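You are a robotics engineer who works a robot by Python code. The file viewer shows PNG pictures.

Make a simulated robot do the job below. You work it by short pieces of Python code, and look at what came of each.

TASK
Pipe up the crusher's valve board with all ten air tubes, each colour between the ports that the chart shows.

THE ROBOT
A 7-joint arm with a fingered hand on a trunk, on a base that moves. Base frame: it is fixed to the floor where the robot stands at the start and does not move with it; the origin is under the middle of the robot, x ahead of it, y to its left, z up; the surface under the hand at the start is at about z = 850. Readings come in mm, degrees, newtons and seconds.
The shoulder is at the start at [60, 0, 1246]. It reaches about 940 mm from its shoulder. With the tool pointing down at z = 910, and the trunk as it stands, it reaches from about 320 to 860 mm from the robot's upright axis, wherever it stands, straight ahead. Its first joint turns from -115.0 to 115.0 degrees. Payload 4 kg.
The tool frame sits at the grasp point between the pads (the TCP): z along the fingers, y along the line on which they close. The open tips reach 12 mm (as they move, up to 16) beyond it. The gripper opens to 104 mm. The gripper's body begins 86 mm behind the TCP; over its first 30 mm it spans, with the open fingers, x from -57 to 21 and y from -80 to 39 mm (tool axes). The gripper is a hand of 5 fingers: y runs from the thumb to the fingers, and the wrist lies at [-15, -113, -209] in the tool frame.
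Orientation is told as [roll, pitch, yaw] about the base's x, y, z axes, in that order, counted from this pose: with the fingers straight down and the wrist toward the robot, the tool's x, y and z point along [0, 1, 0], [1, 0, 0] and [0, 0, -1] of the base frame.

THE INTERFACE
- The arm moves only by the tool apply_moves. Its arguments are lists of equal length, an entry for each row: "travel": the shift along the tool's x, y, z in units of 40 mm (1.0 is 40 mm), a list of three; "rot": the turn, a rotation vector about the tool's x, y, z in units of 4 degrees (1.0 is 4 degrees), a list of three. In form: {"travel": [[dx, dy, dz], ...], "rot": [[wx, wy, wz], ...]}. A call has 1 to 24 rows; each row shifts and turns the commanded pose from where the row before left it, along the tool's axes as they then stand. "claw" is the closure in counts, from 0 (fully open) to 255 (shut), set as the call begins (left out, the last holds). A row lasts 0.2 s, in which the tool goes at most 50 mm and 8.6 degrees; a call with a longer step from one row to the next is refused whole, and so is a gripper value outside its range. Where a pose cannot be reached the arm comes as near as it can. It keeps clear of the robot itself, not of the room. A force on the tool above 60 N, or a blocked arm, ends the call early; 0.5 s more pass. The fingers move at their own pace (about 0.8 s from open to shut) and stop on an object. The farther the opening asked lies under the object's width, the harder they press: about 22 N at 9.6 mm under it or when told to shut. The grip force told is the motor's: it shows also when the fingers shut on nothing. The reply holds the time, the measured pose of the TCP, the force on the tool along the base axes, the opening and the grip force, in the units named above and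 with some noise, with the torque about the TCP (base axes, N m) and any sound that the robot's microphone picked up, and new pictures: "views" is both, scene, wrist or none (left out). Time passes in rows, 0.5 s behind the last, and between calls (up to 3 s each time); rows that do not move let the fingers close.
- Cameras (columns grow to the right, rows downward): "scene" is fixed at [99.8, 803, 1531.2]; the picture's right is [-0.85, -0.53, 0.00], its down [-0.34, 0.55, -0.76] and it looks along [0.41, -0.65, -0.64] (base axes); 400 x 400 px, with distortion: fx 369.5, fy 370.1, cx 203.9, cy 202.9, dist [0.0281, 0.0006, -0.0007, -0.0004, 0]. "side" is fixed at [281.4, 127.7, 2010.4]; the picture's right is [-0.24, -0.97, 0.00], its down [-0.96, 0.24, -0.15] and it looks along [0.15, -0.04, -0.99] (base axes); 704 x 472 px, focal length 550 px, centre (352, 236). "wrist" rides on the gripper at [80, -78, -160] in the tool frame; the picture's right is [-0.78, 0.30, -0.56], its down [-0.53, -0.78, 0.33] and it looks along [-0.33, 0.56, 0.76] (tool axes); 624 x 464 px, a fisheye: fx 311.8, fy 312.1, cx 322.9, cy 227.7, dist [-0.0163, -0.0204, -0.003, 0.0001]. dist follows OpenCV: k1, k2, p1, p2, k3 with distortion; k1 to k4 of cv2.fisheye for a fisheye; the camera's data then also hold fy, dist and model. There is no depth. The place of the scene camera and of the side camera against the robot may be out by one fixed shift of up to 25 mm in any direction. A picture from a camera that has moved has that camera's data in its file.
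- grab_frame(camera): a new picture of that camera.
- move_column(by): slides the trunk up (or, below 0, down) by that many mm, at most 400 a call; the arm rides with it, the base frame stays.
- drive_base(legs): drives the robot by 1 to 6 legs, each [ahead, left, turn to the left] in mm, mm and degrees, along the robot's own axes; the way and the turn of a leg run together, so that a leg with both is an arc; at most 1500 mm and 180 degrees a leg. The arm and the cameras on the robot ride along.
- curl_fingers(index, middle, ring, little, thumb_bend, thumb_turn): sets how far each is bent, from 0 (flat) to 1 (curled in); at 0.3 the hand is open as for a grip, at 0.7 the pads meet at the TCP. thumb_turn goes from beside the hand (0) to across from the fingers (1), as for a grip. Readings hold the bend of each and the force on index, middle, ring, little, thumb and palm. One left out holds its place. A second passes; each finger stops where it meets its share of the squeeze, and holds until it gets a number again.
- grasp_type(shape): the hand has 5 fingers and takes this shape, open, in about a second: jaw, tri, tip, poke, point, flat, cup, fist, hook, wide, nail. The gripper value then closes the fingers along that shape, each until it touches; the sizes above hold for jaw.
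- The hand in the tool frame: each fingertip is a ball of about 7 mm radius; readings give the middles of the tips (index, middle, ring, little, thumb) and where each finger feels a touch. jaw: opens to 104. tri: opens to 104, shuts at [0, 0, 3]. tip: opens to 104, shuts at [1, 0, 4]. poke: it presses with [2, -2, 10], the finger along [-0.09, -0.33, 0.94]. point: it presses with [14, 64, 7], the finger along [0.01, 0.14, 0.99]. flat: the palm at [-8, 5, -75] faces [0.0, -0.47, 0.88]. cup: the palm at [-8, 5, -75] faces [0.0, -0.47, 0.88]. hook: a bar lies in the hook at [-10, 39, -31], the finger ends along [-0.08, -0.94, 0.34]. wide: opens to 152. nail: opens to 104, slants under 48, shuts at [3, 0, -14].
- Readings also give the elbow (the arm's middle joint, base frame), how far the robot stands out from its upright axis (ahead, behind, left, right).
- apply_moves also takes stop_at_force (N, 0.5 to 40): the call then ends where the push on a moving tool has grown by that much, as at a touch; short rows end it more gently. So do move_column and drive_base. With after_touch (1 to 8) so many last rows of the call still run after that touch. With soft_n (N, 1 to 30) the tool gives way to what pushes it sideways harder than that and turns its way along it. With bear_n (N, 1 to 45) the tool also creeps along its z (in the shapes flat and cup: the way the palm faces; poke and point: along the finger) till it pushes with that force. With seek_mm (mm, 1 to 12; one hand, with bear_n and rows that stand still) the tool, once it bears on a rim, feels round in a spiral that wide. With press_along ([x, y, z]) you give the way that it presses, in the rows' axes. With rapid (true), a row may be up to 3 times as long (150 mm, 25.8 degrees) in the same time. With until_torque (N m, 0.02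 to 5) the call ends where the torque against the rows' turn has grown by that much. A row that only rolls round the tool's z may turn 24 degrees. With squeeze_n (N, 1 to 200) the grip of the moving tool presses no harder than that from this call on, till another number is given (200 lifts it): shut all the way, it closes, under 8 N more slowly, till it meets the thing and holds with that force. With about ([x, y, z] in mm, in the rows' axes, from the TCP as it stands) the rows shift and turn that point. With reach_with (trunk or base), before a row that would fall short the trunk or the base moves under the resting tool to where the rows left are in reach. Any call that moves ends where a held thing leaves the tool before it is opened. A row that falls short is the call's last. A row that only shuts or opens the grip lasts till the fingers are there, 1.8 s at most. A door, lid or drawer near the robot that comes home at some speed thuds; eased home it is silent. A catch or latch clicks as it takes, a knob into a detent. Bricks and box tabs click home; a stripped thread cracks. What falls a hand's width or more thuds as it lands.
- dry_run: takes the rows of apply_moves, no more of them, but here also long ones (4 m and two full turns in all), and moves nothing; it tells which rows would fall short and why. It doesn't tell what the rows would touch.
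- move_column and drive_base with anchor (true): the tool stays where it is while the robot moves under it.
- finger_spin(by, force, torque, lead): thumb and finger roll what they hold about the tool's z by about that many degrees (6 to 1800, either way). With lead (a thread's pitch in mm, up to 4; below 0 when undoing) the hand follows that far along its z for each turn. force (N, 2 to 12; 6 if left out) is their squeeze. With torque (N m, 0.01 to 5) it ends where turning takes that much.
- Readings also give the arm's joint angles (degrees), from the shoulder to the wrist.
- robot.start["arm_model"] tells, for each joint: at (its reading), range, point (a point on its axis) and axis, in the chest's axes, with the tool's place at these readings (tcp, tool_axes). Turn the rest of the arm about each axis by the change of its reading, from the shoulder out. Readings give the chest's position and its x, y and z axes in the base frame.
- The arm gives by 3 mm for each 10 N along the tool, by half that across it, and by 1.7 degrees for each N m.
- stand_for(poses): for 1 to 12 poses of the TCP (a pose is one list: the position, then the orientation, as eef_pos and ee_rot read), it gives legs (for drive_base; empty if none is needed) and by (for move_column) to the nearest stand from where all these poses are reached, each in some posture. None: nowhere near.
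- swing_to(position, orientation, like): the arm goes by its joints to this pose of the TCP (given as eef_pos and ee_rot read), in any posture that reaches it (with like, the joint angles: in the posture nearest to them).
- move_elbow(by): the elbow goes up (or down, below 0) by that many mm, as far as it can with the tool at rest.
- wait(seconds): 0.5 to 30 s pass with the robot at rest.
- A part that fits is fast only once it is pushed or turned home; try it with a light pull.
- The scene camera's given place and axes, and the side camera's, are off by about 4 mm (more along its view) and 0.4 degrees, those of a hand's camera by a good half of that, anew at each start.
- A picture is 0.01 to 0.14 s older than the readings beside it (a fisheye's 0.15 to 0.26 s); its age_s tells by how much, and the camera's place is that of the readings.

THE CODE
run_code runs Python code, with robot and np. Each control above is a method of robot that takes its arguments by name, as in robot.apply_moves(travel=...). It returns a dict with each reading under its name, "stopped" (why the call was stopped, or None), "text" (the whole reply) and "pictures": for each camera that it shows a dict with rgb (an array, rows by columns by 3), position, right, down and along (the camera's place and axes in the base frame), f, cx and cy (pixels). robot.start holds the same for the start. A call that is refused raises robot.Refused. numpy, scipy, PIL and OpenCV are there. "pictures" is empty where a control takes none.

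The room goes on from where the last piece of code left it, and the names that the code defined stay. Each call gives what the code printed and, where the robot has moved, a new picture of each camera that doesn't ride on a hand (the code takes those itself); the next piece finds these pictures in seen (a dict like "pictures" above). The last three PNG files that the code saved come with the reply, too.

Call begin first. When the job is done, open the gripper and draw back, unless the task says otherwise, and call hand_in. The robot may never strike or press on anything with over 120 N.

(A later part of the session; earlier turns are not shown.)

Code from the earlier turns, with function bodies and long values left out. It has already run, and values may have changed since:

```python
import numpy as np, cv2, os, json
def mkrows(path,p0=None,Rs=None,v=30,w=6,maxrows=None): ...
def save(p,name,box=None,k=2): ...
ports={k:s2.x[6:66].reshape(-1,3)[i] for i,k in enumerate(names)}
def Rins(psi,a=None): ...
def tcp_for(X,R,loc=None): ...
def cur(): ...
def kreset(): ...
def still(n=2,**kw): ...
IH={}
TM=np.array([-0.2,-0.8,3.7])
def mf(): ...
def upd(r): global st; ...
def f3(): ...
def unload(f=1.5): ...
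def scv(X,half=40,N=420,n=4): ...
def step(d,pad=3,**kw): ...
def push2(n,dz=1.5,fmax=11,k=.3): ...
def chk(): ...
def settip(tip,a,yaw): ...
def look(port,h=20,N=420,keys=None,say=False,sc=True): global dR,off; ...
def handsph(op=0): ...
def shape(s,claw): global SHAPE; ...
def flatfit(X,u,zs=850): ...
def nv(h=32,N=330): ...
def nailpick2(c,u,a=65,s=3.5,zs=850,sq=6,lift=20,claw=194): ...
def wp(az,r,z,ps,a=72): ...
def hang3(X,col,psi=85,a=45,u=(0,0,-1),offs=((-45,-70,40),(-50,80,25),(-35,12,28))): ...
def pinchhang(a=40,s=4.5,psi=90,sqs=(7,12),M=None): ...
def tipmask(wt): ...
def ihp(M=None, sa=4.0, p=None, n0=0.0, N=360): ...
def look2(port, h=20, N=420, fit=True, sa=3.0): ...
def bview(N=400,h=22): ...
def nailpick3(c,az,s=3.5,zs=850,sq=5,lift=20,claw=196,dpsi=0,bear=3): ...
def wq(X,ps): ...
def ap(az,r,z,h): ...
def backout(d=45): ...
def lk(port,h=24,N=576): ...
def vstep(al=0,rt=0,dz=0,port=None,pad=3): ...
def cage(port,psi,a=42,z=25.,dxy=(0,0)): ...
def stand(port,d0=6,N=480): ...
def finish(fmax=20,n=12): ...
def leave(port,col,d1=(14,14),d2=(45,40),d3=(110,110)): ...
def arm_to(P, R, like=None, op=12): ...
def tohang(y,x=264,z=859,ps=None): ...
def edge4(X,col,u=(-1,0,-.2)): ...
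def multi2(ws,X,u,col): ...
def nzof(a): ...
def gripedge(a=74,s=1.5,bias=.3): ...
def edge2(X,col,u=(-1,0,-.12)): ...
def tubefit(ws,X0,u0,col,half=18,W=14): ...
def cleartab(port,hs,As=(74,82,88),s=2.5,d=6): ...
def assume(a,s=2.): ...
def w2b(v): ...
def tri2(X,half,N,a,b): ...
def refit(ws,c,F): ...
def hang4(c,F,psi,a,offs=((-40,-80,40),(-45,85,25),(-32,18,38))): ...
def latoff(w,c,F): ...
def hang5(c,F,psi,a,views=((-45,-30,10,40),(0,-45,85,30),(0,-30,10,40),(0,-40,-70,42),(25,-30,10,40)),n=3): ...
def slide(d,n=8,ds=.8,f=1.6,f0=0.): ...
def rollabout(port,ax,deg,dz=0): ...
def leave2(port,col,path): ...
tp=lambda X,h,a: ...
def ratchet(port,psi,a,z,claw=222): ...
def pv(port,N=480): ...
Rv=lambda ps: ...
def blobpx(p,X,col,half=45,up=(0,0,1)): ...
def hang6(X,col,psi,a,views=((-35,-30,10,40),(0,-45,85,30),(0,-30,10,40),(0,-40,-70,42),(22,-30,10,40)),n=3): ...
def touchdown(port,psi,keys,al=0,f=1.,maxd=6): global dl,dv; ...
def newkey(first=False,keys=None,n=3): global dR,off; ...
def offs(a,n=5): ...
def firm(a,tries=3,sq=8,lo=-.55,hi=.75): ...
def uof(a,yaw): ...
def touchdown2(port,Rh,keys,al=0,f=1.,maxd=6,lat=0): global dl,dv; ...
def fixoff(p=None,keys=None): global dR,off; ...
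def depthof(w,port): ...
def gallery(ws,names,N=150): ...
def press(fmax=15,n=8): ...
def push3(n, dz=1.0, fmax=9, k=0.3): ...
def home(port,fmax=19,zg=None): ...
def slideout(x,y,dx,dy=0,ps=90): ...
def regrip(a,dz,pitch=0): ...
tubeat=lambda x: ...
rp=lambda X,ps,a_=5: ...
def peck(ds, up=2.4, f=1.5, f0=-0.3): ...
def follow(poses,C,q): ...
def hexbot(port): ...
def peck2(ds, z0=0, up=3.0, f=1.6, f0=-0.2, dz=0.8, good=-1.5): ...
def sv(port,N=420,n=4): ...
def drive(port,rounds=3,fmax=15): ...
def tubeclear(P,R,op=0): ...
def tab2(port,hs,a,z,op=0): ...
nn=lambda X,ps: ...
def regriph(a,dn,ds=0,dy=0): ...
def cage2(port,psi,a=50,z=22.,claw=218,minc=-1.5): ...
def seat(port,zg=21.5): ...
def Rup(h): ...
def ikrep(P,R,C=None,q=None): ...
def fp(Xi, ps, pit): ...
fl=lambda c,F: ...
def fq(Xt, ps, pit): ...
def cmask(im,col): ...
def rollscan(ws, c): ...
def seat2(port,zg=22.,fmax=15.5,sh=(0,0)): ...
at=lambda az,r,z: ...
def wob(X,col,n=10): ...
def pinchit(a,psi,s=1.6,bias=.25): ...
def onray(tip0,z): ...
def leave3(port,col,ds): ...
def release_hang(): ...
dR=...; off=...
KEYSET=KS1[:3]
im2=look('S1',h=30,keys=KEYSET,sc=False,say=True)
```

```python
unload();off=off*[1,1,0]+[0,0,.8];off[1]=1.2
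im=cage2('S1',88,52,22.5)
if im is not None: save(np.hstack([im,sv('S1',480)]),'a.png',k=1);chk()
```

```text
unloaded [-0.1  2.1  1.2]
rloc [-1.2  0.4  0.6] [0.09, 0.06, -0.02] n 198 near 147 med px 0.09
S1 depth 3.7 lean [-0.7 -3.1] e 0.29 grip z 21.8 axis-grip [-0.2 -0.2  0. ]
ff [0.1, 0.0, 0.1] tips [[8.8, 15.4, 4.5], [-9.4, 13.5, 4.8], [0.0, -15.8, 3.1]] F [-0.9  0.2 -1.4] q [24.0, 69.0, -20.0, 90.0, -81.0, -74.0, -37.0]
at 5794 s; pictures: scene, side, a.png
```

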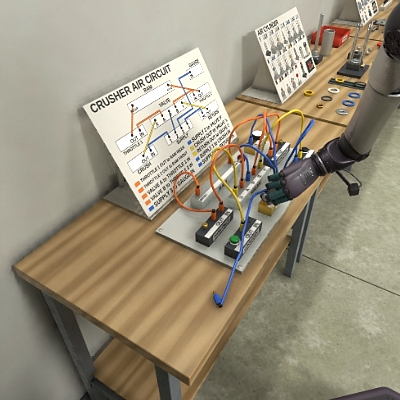

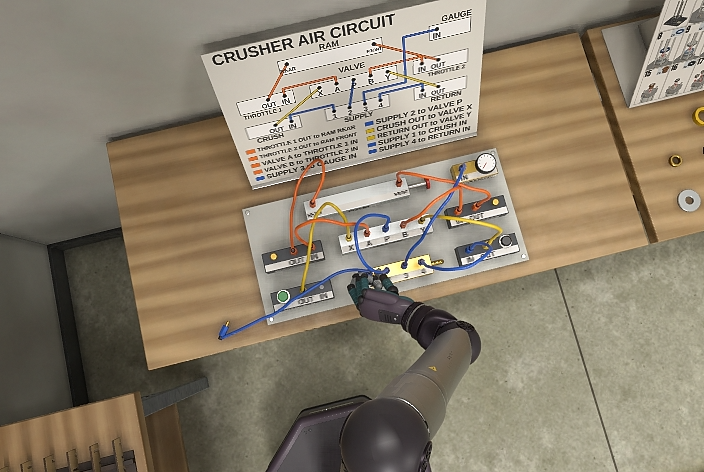

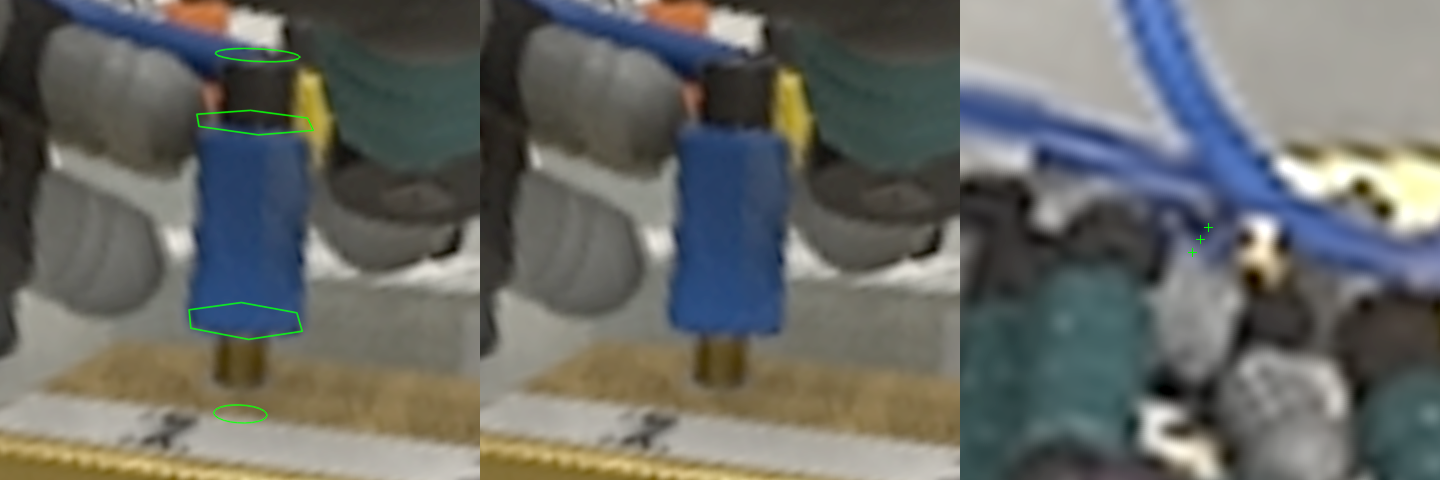

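```python
print(seat2('S1',23.))
```

```text
bend [0.7, 0.66, 0.68] ff [3.0, 1.0, 5.3] tips [[8.7, 6.9, 4.3], [-9.1, 10.9, 4.5], [-0.4, -11.7, 4.1]] ['touch: [[7.0, 3.7, 8.4], [-7.3, 4.8, 6.2], -, -, [-1.6, -7.3, 4.9]]'] F [-3.0, 0.6, -0.6]
bend [0.7, 0.66, 0.69] ff [4.6, 1.6, 6.4] tips [[9.5, 4.8, 4.9], [-9.1, 10.9, 4.5], [0.2, -11.4, 4.3]] ['touch: [[6.6, 3.3, 8.0], [-7.1, 6.5, 5.8], -, -, [-1.1, -6.0, 5.6]]'] F [-3.9, 0.5, 0.3]
rloc [-0.9  0.8  0.8] [0.08, 0.05, 0.01] n 204 near 146 med px 0.09
S1 depth 4.1 lean [ 3.8 -1.3] e 0.26 grip z 23.3 axis-grip [ 2.9 -1.2  0. ]
check
None
at 5799 s; pictures: scene, side, a.png
```

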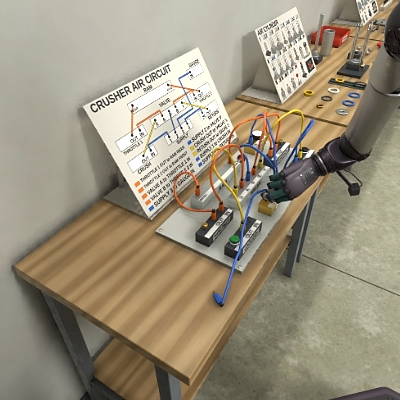

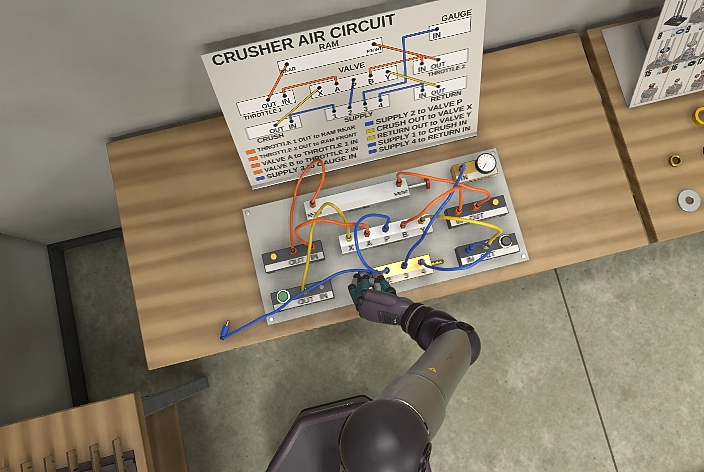

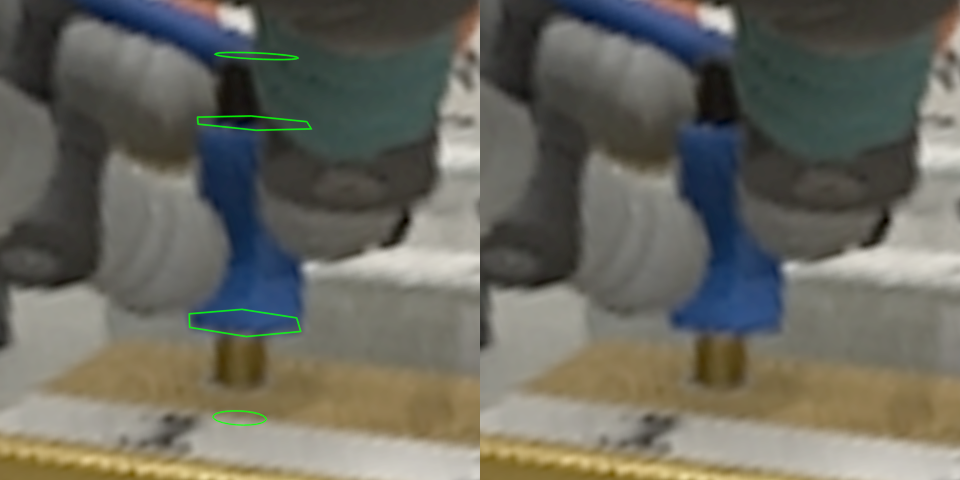

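```python
still(4,claw=222,squeeze_n=14);print(mf())
print(seat2('S1',22.6,sh=np.array([1.9,-.3])))
```

```text
[-1.9 -0.3 -0.9]
bend [0.67, 0.67, 0.66] ff [2.0, 1.6, 3.7] tips [[9.2, 10.1, 4.0], [-9.2, 9.8, 4.0], [0.5, -12.8, 3.1]] ['touch: [[8.3, 5.5, 6.7], [-7.0, 4.8, 5.4], -, -, [-0.7, -7.0, 3.3]]'] F [-2.3, 0.6, 0.8]
bend [0.7, 0.68, 0.67] ff [6.9, 5.0, 14.0] tips [[8.0, 7.1, 3.4], [-8.4, 8.5, 4.7], [0.1, -10.6, 2.8]] ['touch: [[7.2, 4.2, 7.2], [-7.5, 5.0, 5.7], -, -, [-1.0, -6.2, 3.0]]'] F [-3.3, 1.2, 0.1]
rloc [-0.3  1.2  1.1] [0.13, 0.05, 0.03] n 211 near 154 med px 0.09
S1 depth 3.2 lean [ 8.1 -4.5] e 0.24 grip z 23.4 axis-grip [ 1.3 -2.   0. ]
check
None
at 5804 s; pictures: scene, side, a.png
```

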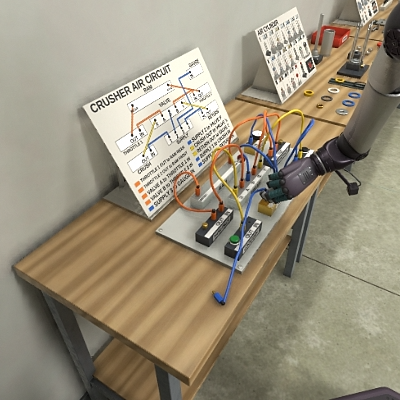

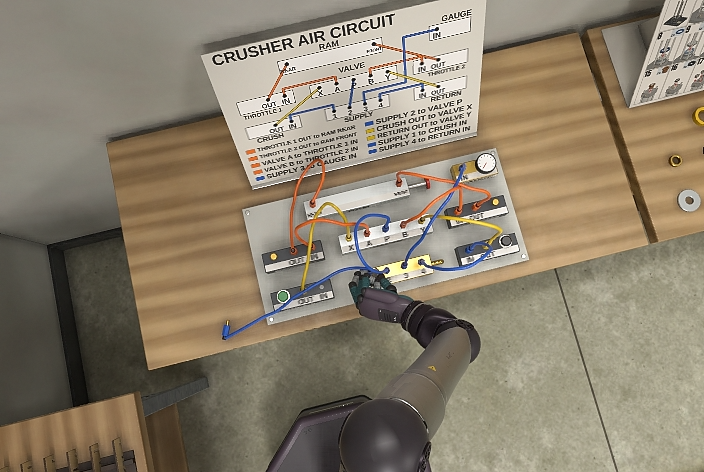

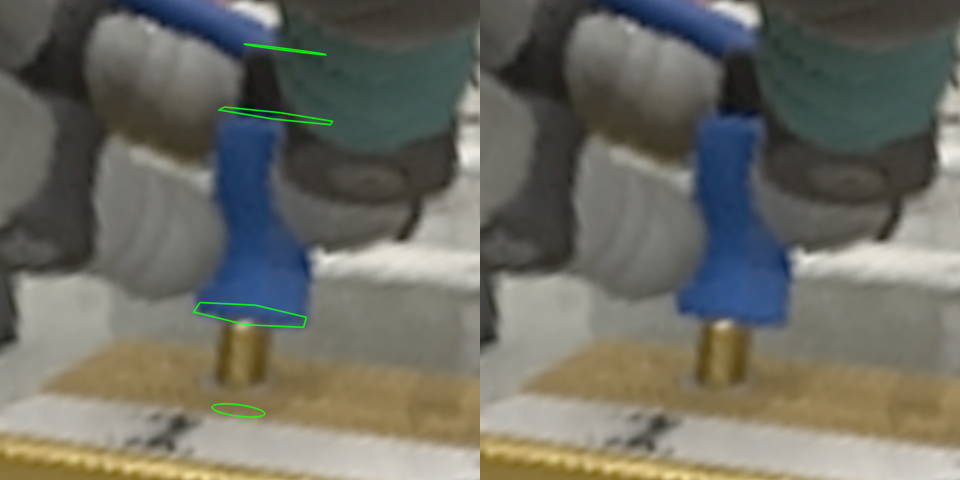

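```python
L=np.degrees(-IH['sF'][:2,2]);ax=np.array([L[1],-L[0],0])/np.hypot(*L)
for i in range(3): rollabout('S1',ax,2.6,dz=-.7)
f3();im=stand('S1',d0=4);save(im,'a.png',k=1)
```

```text
[-2.2  0.5  1.8] [] [6.9, 5.2, 15.0]
[-2.7 -0.1  3.3] [] [6.6, 6.0, 15.1]
[-2.2  0.3  3.6] [] [7.1, 5.9, 15.4]
bend [0.7, 0.67, 0.67] ff [7.1, 5.9, 15.4] tips [[7.9, 6.1, 3.1], [-10.2, 9.0, 4.2], [0.1, -10.6, 2.8]] ['touch: [[7.5, 4.2, 6.6], [-6.5, 5.5, 5.3], -, -, [-1.4, -6.0, 3.5]]'] F [-2.1, -0.2, 3.9]
rloc [-0.4  1.2  1.5] [0.34, 0.03, -0.12] n 192 near 133 med px 0.09
S1 depth 3.7 lean [2.9 0.6] e 0.25 grip z 22.5 axis-grip [ 2.2 -1.7  0. ]
at 5807 s; pictures: scene, side, a.png
```

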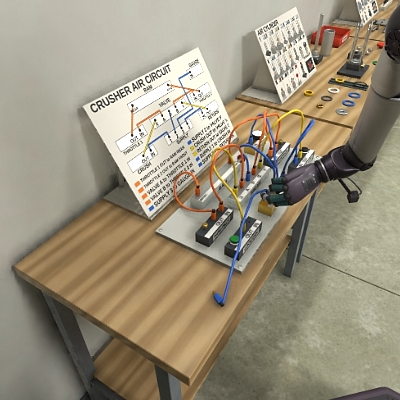

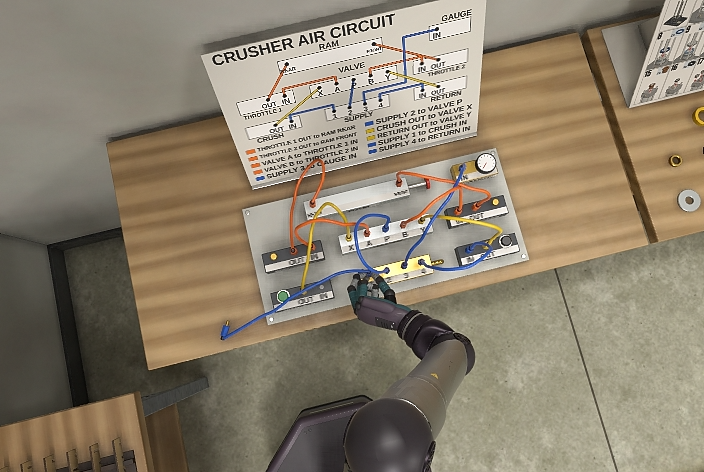

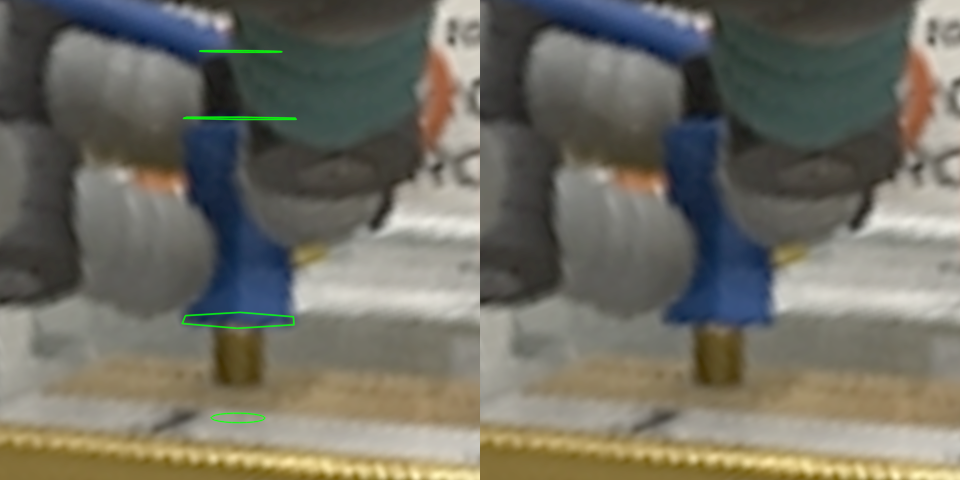

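```python
step([-1.0,0,0],pad=1);print(mf())
ok=push2(5,1.2,9,k=0.);f3();im=stand('S1',d0=6);save(im,'a.png',k=1)
```

```text
[-1.4 -0.4  3.8]
1.2 [-1.9 -0.5  5. ] [6.7, 6.9, 15.3]  | 2.4 [-2.   0.1  7.1] [6.1, 7.8, 15.8]  | 3.6 [-2.3  0.6  7.8] [6.8, 8.0, 15.9]  | 4.8 [-2.8  0.2  8.7] [7.0, 8.1, 16.0]  | 6.0 [-3.   0.6 10.5] [7.3, 8.7, 16.6]  | 
bend [0.71, 0.67, 0.67] ff [7.3, 8.7, 16.6] tips [[7.9, 6.1, 3.1], [-9.7, 11.4, 5.3], [-1.9, -10.9, 3.0]] ['touch: [[6.7, 3.5, 8.1], [-8.5, 5.3, 4.2], -, -, [-2.0, -5.8, 3.1]]'] F [-3.6, 0.6, 10.7]
rloc [-1.4  1.2  4.1] [0.18, -0.34, 0.02] n 183 near 130 med px 0.08
S1 depth 4.8 lean [-4.  -0.5] e 0.27 grip z 19.1 axis-grip [ 1.5 -2.1  0. ]
at 5812 s; pictures: scene, side, a.png
```

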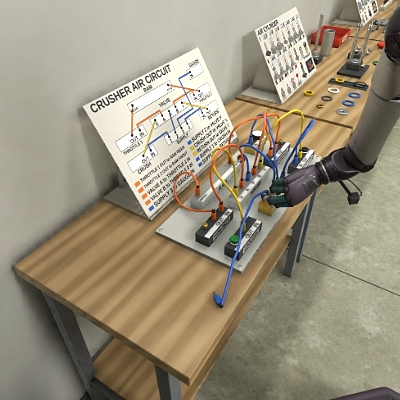

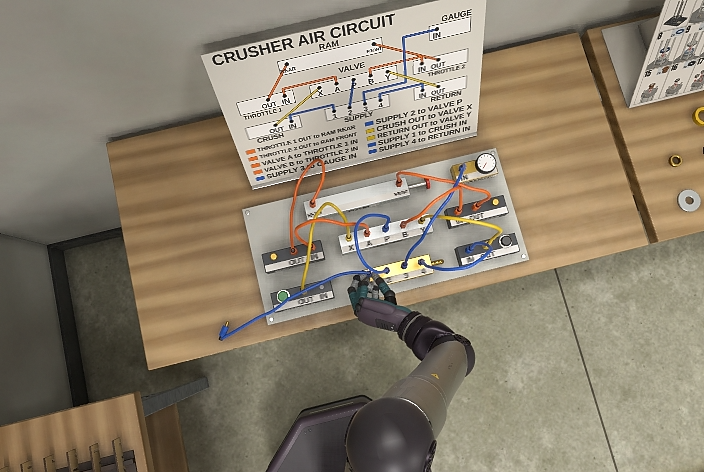

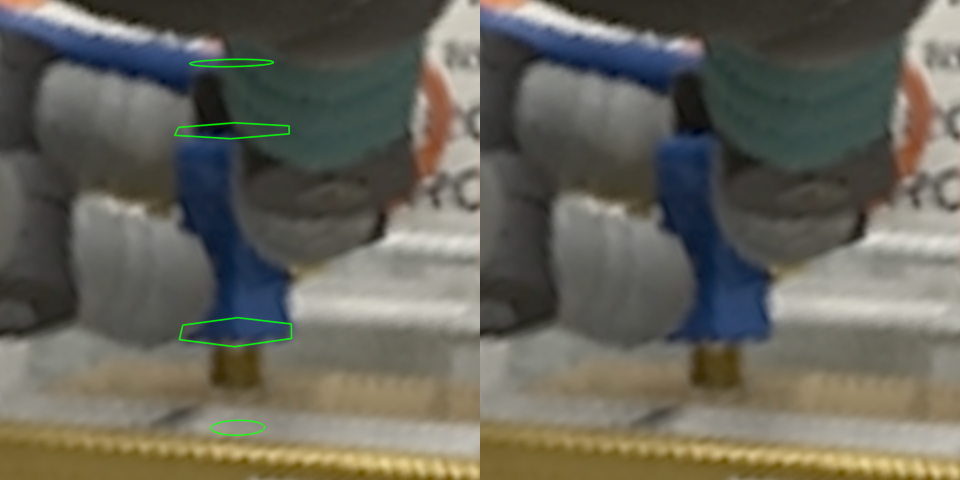

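```python
ok=False
for i in range(2):
    ok=ok or rollabout('S1',[0,1,0],2.)
ok=ok or push2(4,1.2,13.5,k=0.);f3()
if ok: push2(2,1.2,15,k=0.)
im=stand('S1',d0=10 if ok else 7);save(im,'a.png',k=1);print(ok)
```

```text
[-4.4  0.2  8.5] [] [7.3, 8.4, 17.1]
[-5.5  0.7  9.9] [] [7.2, 8.6, 17.0]
1.2 [-5.6 -0.3 11.5] [7.3, 8.5, 17.5]  | 2.4 [-6.2 -0.5 13.7] [7.6, 9.2, 18.2]  | 
bend [0.71, 0.67, 0.67] ff [7.6, 9.2, 18.2] tips [[7.8, 5.4, 3.4], [-9.7, 11.4, 5.3], [-2.5, -10.7, 3.2]] ['touch: [[6.4, 3.7, 8.5], [-9.6, 4.8, 4.1], -, -, [-3.1, -6.3, 3.2]]'] F [-5.2, -1.5, 13.6]
rloc [-1.3  1.1  3.8] [0.28, -0.29, 0.0] n 202 near 135 med px 0.09
S1 depth 5.4 lean [1.1 1. ] e 0.24 grip z 18.0 axis-grip [ 2.6 -1.7  0. ]
False
at 5816 s; pictures: scene, side, a.png
```

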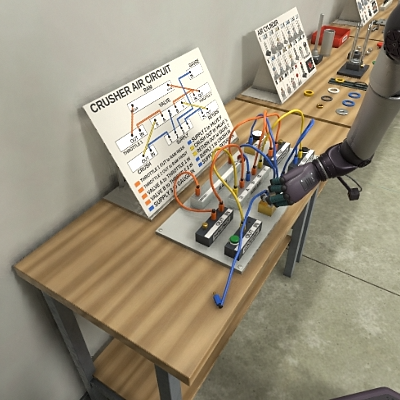

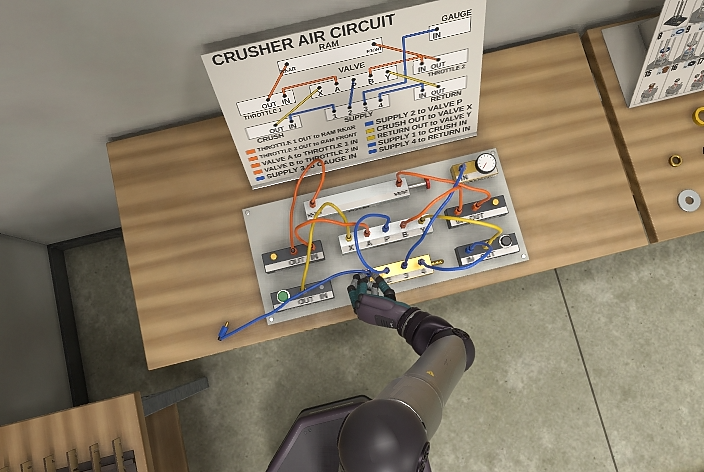

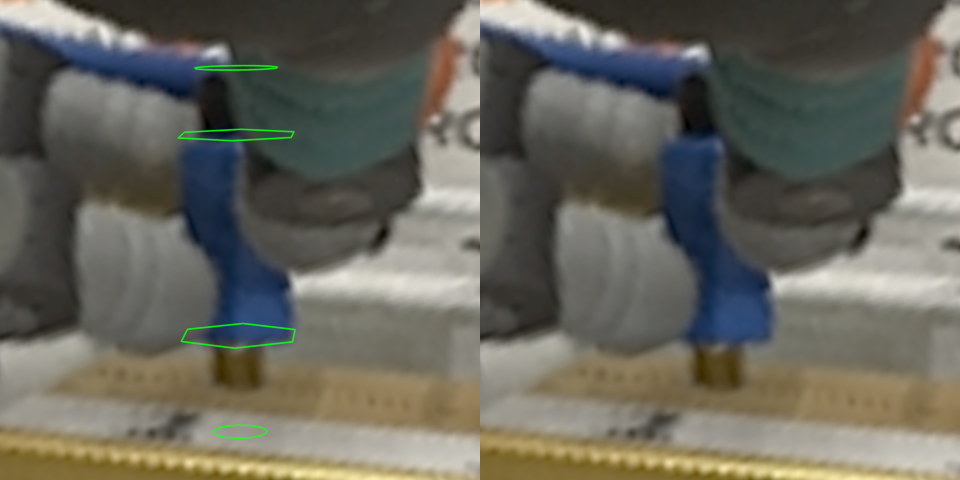

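```python
unload();off=np.array([-.8,1.,.8])
X=ports['S1'];Rn=dR.T@Rins(85,58);Pn=tcp_for(X-off+[1.2,-.6,22.5],Rn,TM)
tr,ro=mkrows([(Pn,Rn)],v=4,w=4)
upd(robot.apply_moves(travel=[[0,0,0]]*2+tr+[[0,0,0]]*2,rot=[[0,0,0]]*2+ro+[[0,0,0]]*2,claw=214,squeeze_n=14));kreset();still(3)
im=stand('S1',d0=5.4);chk();save(np.hstack([im,sv('S1',480)]),'a.png',k=1)
```

```text
unloaded [-5.4 -0.8  0.5]
rloc [-1.   0.6  1. ] [0.28, -0.07, -0.02] n 179 near 132 med px 0.09
S1 depth 5.1 lean [-0.9 -3.8] e 0.37 grip z 20.0 axis-grip [-2.8 -0.5  0. ]
ff [0.1, 0.1, 0.0] tips [[8.6, 14.6, 3.9], [-8.8, 15.0, 3.5], [0.3, -16.2, 2.7]] F [-0.4  1.1 -0.7] q [26.0, 70.0, -18.0, 92.0, -74.0, -74.0, -45.0]
at 5823 s; pictures: scene, side, a.png
```

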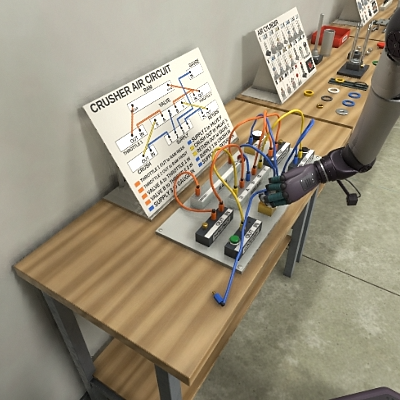

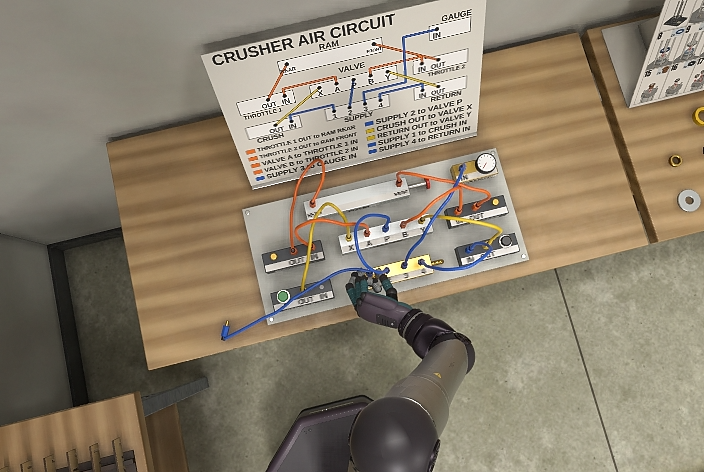

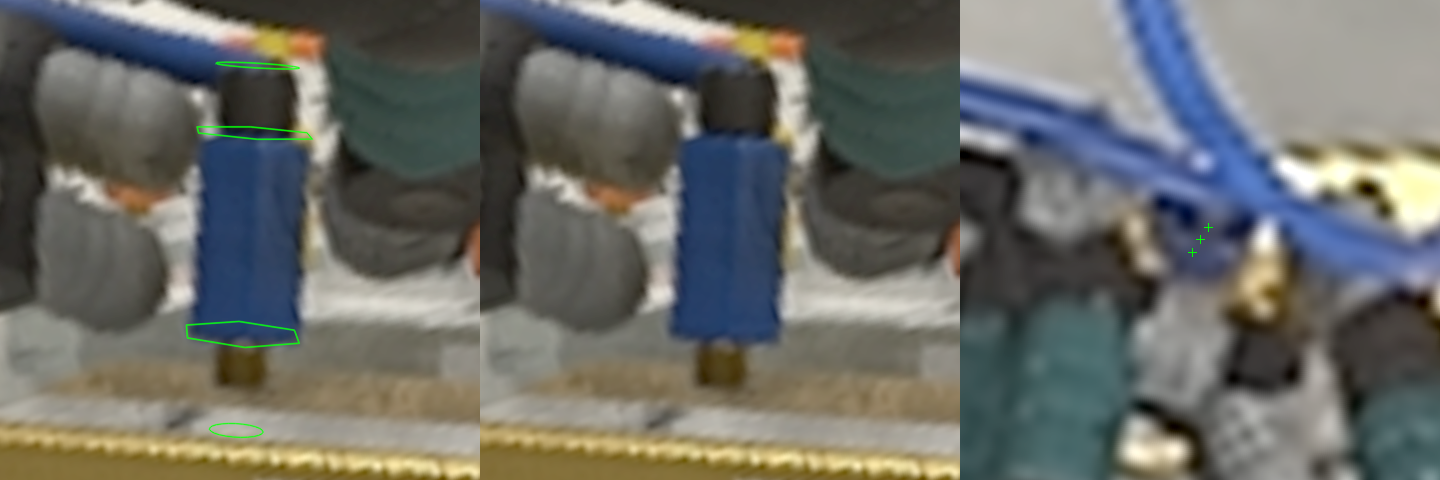

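```python
g=cur()[0]+off+dR@cur()[1]@TM-X;print(g)
step(np.array([1.4,-.8,22.3])-g,pad=2)
still(7,claw=255,squeeze_n=3);f3();print(mf());still(3,squeeze_n=8);still(3,squeeze_n=13);f3();print(mf());im=stand('S1',d0=5);save(im,'a.png',k=1)
```

```text
[ 2.5 -0.7 20. ]
bend [0.67, 0.68, 0.67] ff [1.6, 1.9, 3.7] tips [[7.9, 11.0, 3.9], [-8.9, 8.0, 6.2], [0.7, -13.9, 3.3]] ['touch: [[7.9, 5.1, 4.2], [-6.5, 3.0, 4.6], -, -, [-1.3, -8.2, 2.9]]'] F [-1.5, 1.3, 0.1]
[-0.8  1.6 -0.2]
bend [0.68, 0.68, 0.67] ff [4.7, 4.8, 10.3] tips [[8.0, 9.8, 4.3], [-7.4, 7.5, 4.7], [0.1, -13.5, 3.1]] ['touch: [[8.1, 4.8, 5.3], [-6.1, 4.7, 4.8], -, -, [-0.2, -7.8, 2.8]]'] F [-0.3, 1.5, -0.8]
[-0.6  1.7  0. ]
rloc [-0.5  1.1  1.3] [0.32, -0.05, -0.01] n 183 near 132 med px 0.09
S1 depth 5.7 lean [ 2.3 -5. ] e 0.19 grip z 22.8 axis-grip [-0.2 -2.   0. ]
at 5827 s; pictures: scene, side, a.png
```

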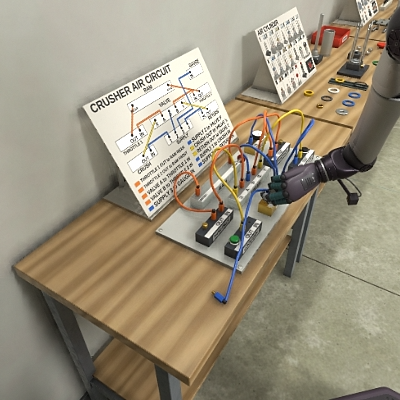

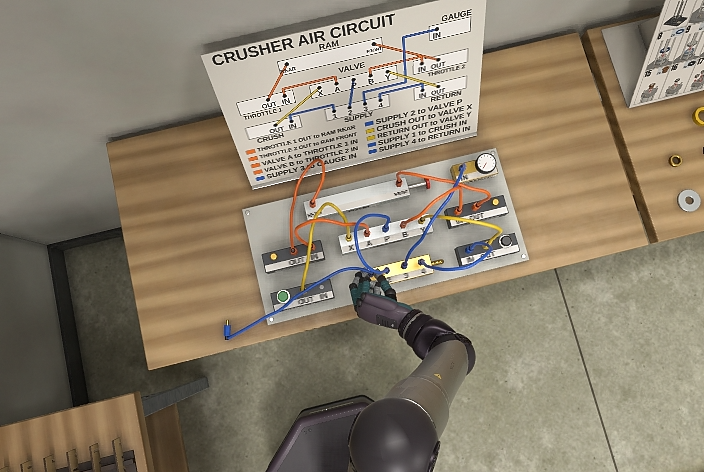

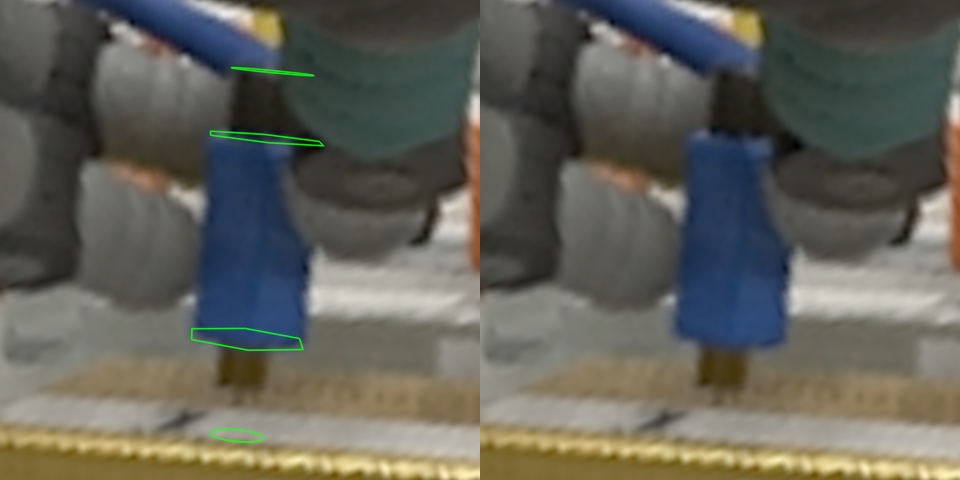

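```python
still(2,squeeze_n=16)
L=np.degrees(-IH['sF'][:2,2]);ax=np.array([L[1],-L[0],0])/np.hypot(*L)
for i in range(2): rollabout('S1',ax,2.3,dz=-.7)
ok=push2(10,1.2,13.5,k=0.);f3()
if ok: push2(2,1.2,15,k=0.)
im=stand('S1',d0=10 if ok else 8);save(im,'a.png',k=1);print(ok)
```

```text
[-0.6  1.2  1.5] [] [6.1, 4.1, 12.5]
[-0.4  1.3  3.5] [] [8.7, 9.3, 16.5]
1.2 [-0.6  1.4  5.7] [8.8, 10.5, 17.9]  | 2.4 [-1.2  2.4  8.3] [9.4, 10.0, 17.6]  | 3.6 [-1.7  2.2  8.1] [10.4, 9.8, 17.6]  | 4.8 [-2.2  2.5  9.7] [10.8, 9.7, 17.6]  | 6.0 [-1.5  3.1 11.2] [11.2, 9.8, 17.3]  | 7.2 [-1.7  3.  12.3] [10.9, 10.1, 17.4]  | 8.4 [-2.5  3.2 13. ] [11.6, 10.1, 17.3]  | 9.6 [-2.   2.7 12.2] [13.5, 9.5, 17.4]  | 10.8 [-2.5  2.6 14.4] [15.6, 9.4, 17.4]  | 
bend [0.7, 0.69, 0.67] ff [15.6, 9.4, 17.4] tips [[9.2, 8.1, 2.8], [-9.2, 5.9, 5.2], [-3.4, -11.3, 2.9]] ['touch: [[9.3, 4.8, 5.2], [-6.9, 3.0, 1.5], -, -, [-2.8, -7.8, 1.7]]'] F [-2.5, 2.5, 15.2]
rloc [0.1 2.3 5.7] [0.28, -0.33, 0.21] n 171 near 131 med px 0.14
S1 depth 7.3 lean [-9.8  1.6] e 0.28 grip z 16.0 axis-grip [-3.9 -2.1  0. ]
False
at 5838 s; pictures: scene, side, a.png
```

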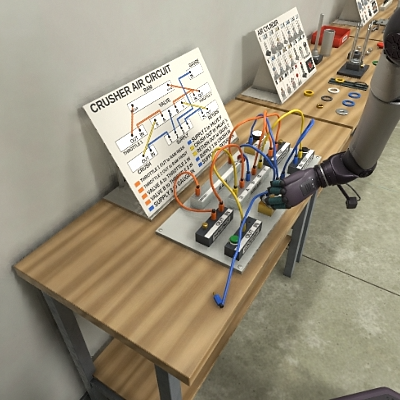

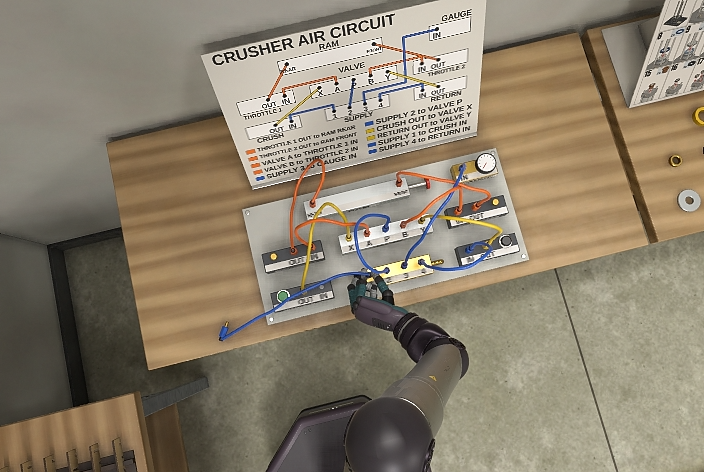

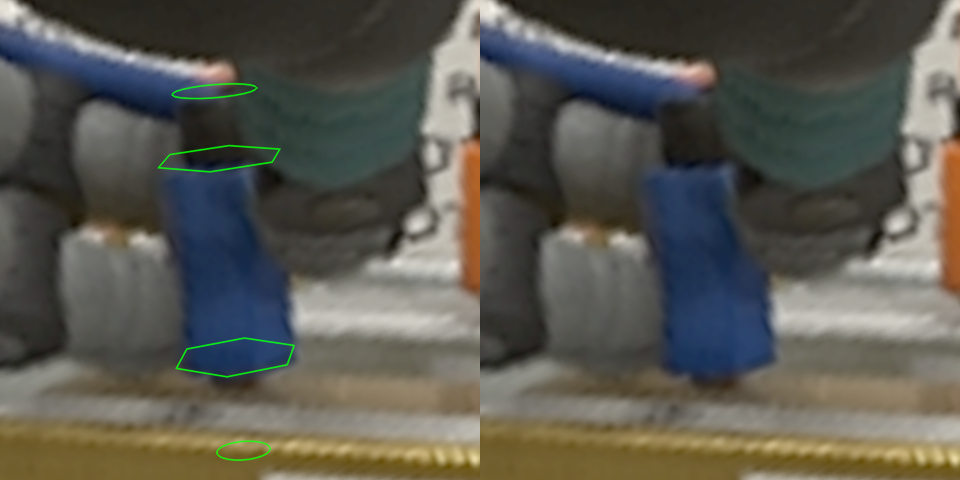

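```python
still(3);print(mf());f3()
im=stand('S1',d0=8);save(im,'a.png',k=1)
save(np.hstack([scv(ports['S1']+[0,0,20],45,480,n=4)['rgb'],sv('S1',480)]),'b.png',k=1)
print(cur()[0],off)
```

```text
[-2.6  2.7 14.4]
bend [0.7, 0.69, 0.67] ff [15.8, 9.3, 17.4] tips [[9.2, 8.1, 2.8], [-9.2, 5.9, 5.2], [-3.4, -11.3, 2.9]] ['touch: [[8.8, 4.5, 5.9], [-7.4, 3.8, 1.6], -, -, [-4.2, -6.9, 1.5]]'] F [-2.1, 2.9, 14.3]
rloc [-0.7  1.6  0.5] [0.2, 0.04, 0.03] n 170 near 130 med px 0.14
S1 depth 7.2 lean [-11.6   1.1] e 0.25 grip z 16.0 axis-grip [-4.5 -2.1  0. ]
[372.9  79.2 909.2] [-0.7  1.6  0.5]
at 5839 s; pictures: scene, side, a.png, b.png
```

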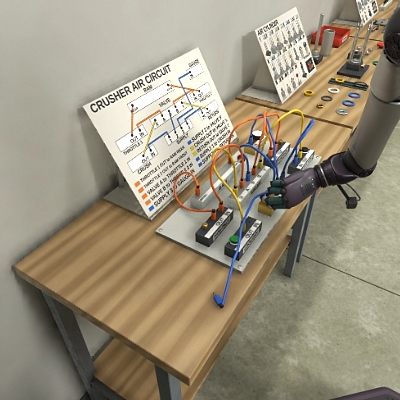

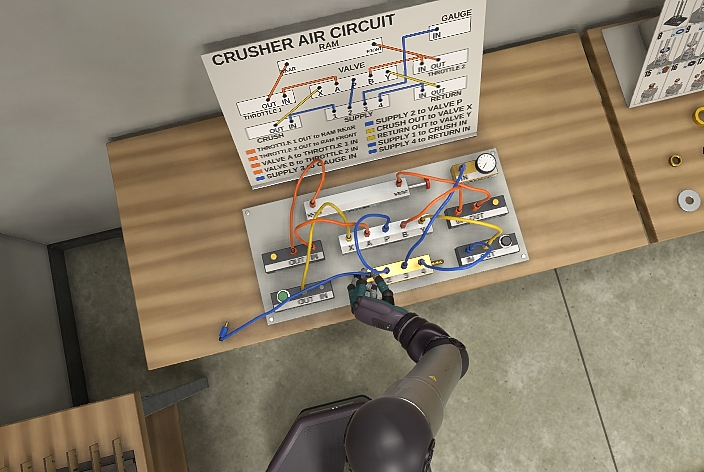

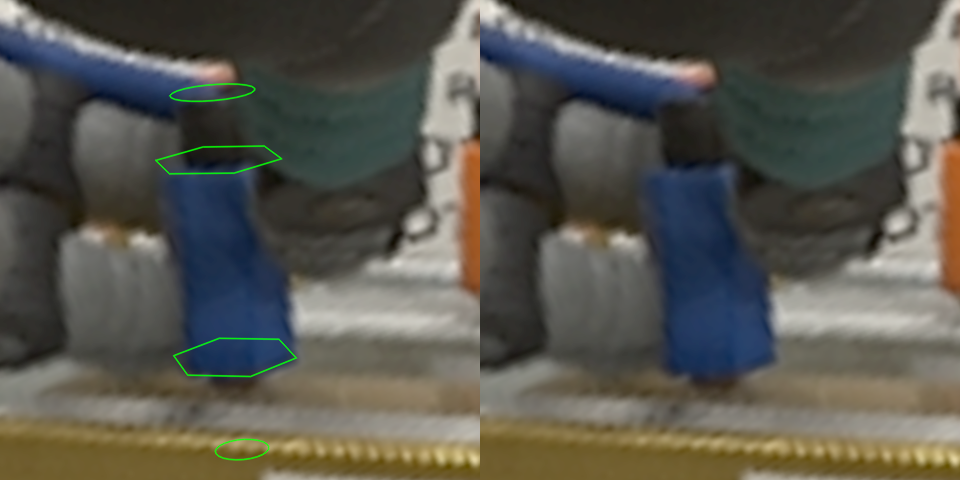

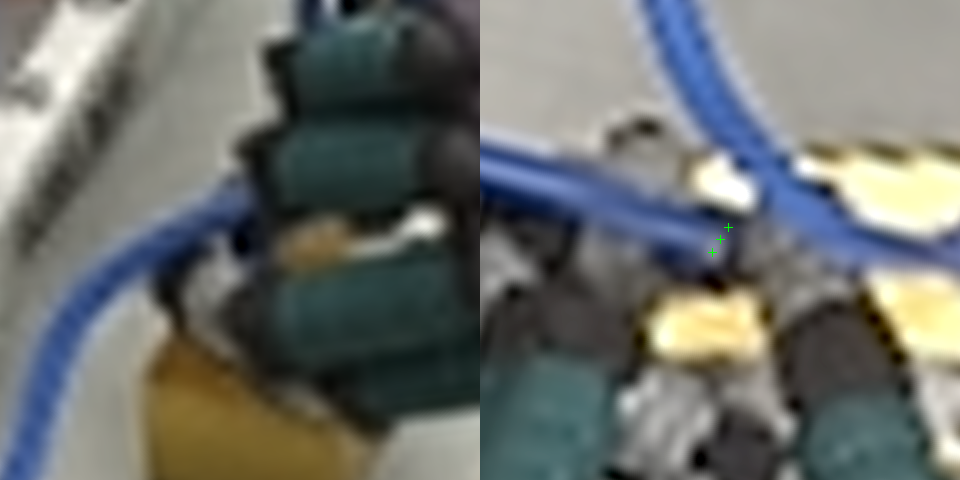

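```python
unload();f3()
im0=stand('S1',d0=7)
still(4,claw=216,squeeze_n=14);f3();IH['held']=False
im=stand('S1',d0=7);save(np.vstack([im0,im]),'a.png',k=1)
g=cur()[0]+off+dR@cur()[1]@TM-ports['S1'];print(g)
```

```text
unloaded [-0.5  1.5  0.5]
bend [0.68, 0.69, 0.67] ff [10.1, 8.6, 15.8] tips [[9.0, 8.5, 5.1], [-8.4, 7.5, 5.1], [-2.4, -12.1, 2.6]] ['touch: [[8.9, 5.1, 5.0], [-6.5, 3.3, 2.5], -, -, [-1.6, -7.1, 2.0]]'] F [0.6, 1.7, -0.6]
rloc [-0.9  1.9 -2. ] [0.13, 0.11, -0.01] n 172 near 128 med px 0.10
S1 depth 8.8 lean [-3.4  2.8] e 0.19 grip z 17.2 axis-grip [-2.  -0.8  0. ]
bend [0.64, 0.63, 0.63] ff [0.0, 0.0, 0.0] tips [[8.3, 14.9, 3.9], [-8.1, 16.5, 3.9], [0.0, -15.0, 3.1]] [] F [-0.2, 0.2, -0.3]
rloc [-0.2  1.  -0.9] [0.08, -0.02, -0.04] n 171 near 131 med px 0.09
S1 depth 8.3 lean [-6.3  0.7] e 0.30 grip z 17.7 axis-grip [-3.5 -0.8  0. ]
[ 1.5  1.3 17.7]
at 5844 s; pictures: scene, side, a.png
```

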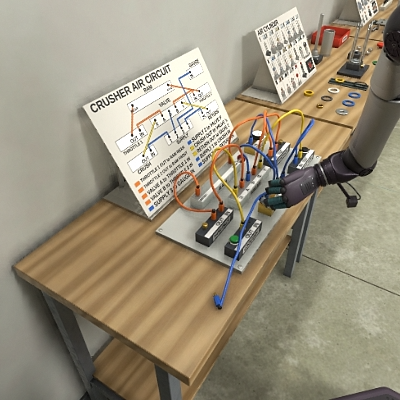

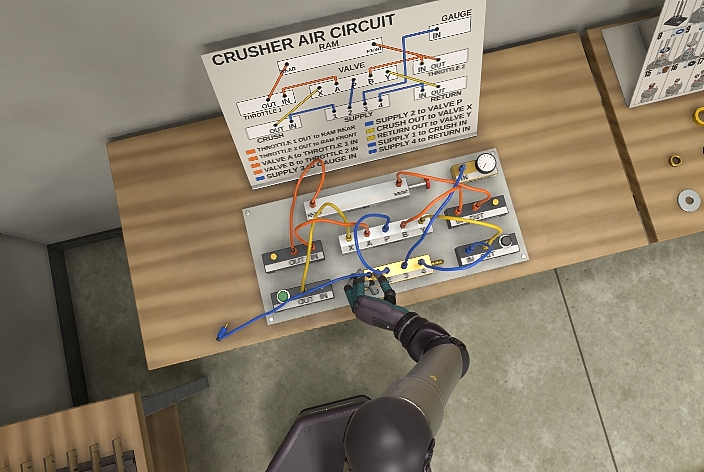

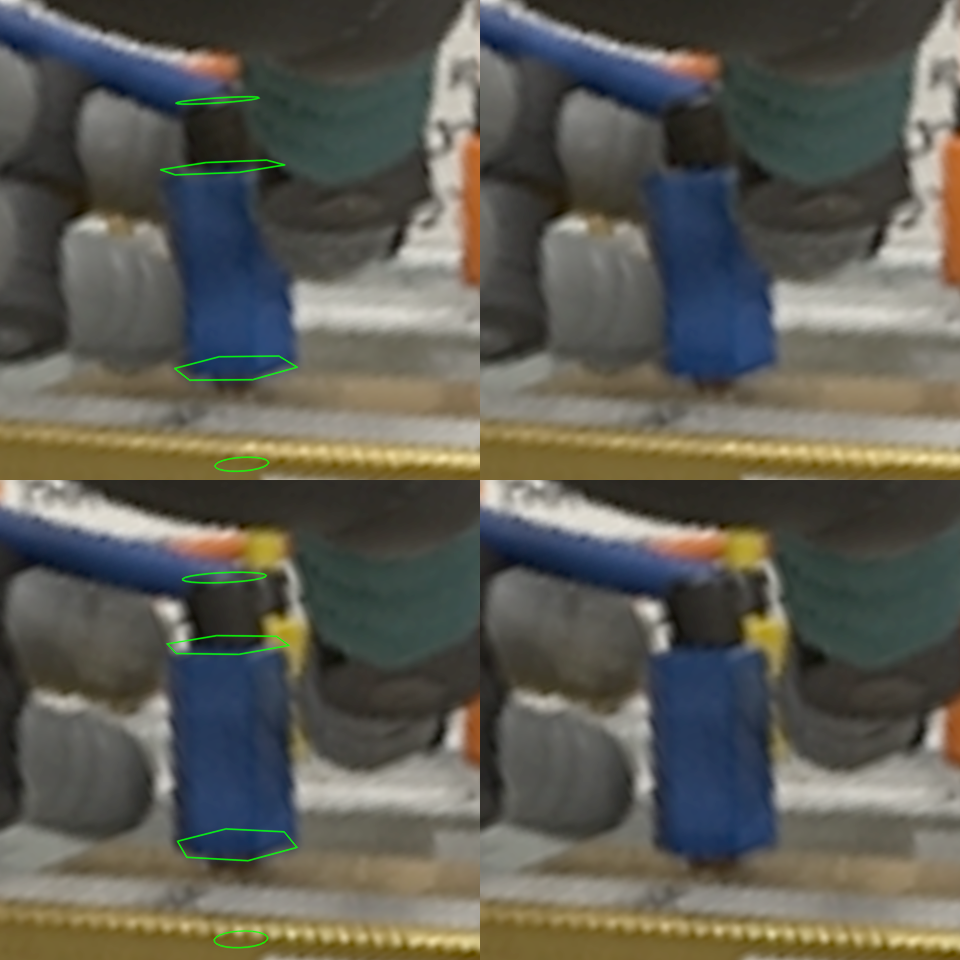

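```python
im=cage2('S1',85,55,20.5)
if im is not None:
    ok=seat2('S1',20.5,fmax=15.5,sh=(0.7,-0.2));print(ok);f3()
```

```text
rloc [0.7 1.1 0.5] [0.32, 0.05, 0.11] n 181 near 137 med px 0.09
S1 depth 8.9 lean [0.2 0.3] e 0.38 grip z 21.0 axis-grip [-0.1  0.3  0. ]
bend [0.68, 0.69, 0.66] ff [1.6, 2.1, 3.4] tips [[9.6, 9.7, 4.0], [-7.8, 7.7, 4.2], [0.4, -13.3, 3.5]] ['touch: [[8.7, 4.2, 4.4], [-4.3, 5.4, 4.1], -, -, [-0.8, -8.3, 1.8]]'] F [1.1, 1.1, -0.3]
bend [0.68, 0.7, 0.66] ff [5.9, 3.5, 11.0] tips [[7.9, 9.7, 4.8], [-9.1, 6.9, 3.8], [-0.1, -12.1, 3.2]] ['touch: [[8.2, 4.8, 4.8], [-3.0, 4.8, 3.4], -, -, [0.6, -6.8, 1.9]]'] F [1.2, 0.9, 0.0]
rloc [0.8 0.9 0.2] [0.34, 0.05, 0.13] n 176 near 134 med px 0.10
S1 depth 2.4 lean [-18.2 -11.1] e 0.51 grip z 20.3 axis-grip [-7.9 -3.6  0. ]
check
None
bend [0.68, 0.7, 0.66] ff [5.9, 3.5, 11.0] tips [[7.9, 9.7, 4.8], [-9.1, 6.9, 3.8], [-0.1, -12.1, 3.2]] ['touch: [[8.2, 4.8, 4.8], [-3.0, 4.8, 3.4], -, -, [0.6, -6.8, 1.9]]'] F [1.2, 0.9, 0.0]
at 5850 s; pictures: scene, side, a.png
```

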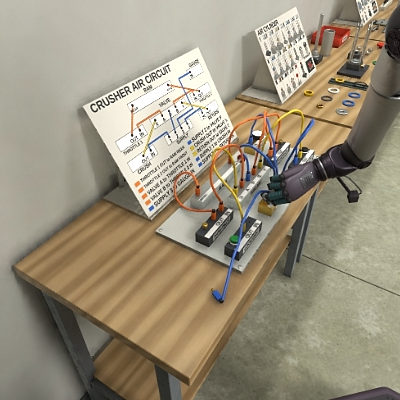

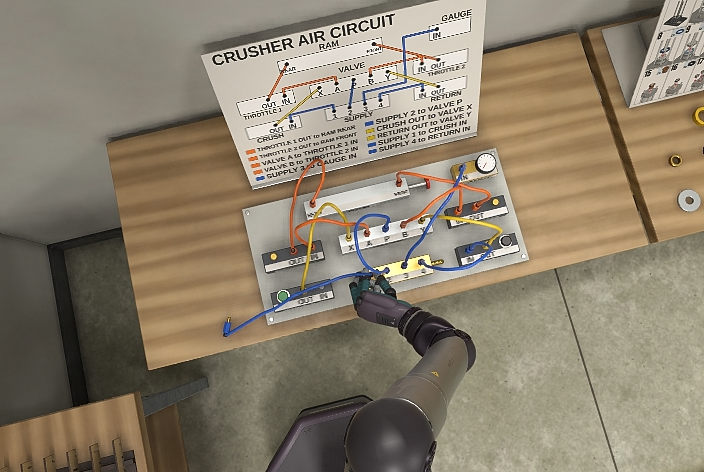

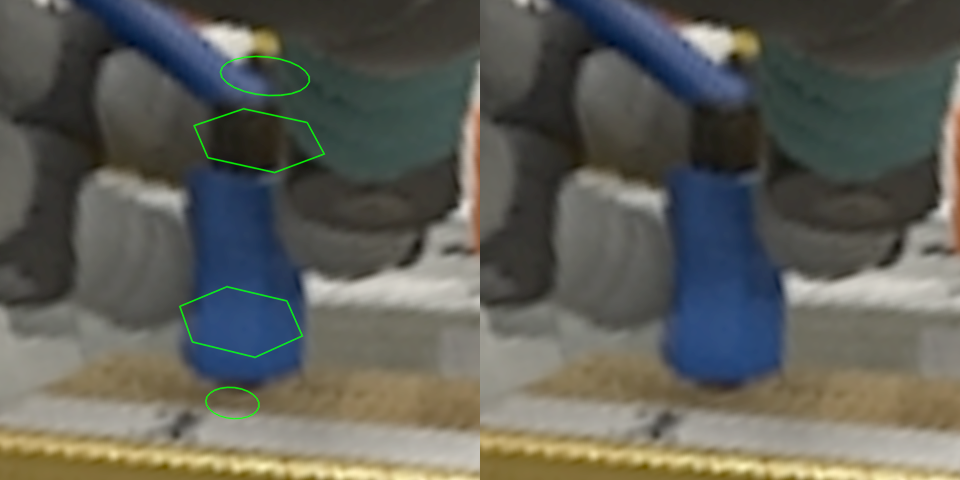

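```python
im=stand('S1',d0=9)
ok=push2(8,1.2,13,k=0.)
im2=stand('S1',d0=10);save(np.vstack([im,im2]),'a.png',k=1);f3()
```

```text
rloc [0.8 0.9 0.2] [0.34, 0.05, 0.13] n 180 near 137 med px 0.10
S1 depth 9.2 lean [ 0.2 -1.3] e 0.20 grip z 20.2 axis-grip [-0.7 -0.6  0. ]
1.2 [0.9 0.1 1.5] [7.4, 5.4, 12.5]  | 2.4 [1.8 1.3 5.8] [8.4, 16.0, 15.9]  | 3.6 [1.2 1.6 9.2] [9.0, 16.9, 16.1]  | >> ['heard: snap']
4.8 [ 0.8  2.5 10.2] [9.1, 16.7, 16.0] ['heard: snap'] | 
rloc [1.  1.5 4.2] [0.47, -0.3, 0.21] n 179 near 135 med px 0.15
S1 depth 10.7 lean [-0.   0.2] e 0.20 grip z 19.5 axis-grip [-1.1 -0.6  0. ]
bend [0.68, 0.7, 0.67] ff [9.1, 16.7, 16.0] tips [[7.9, 9.3, 3.6], [-7.2, 5.3, 4.5], [-0.1, -12.1, 3.2]] ['touch: [[8.3, 5.0, 5.3], [-3.9, 2.7, 4.8], -, -, [1.2, -7.3, 1.9]]'] F [1.2, 2.1, 9.6]
at 5855 s; pictures: scene, side, a.png
```

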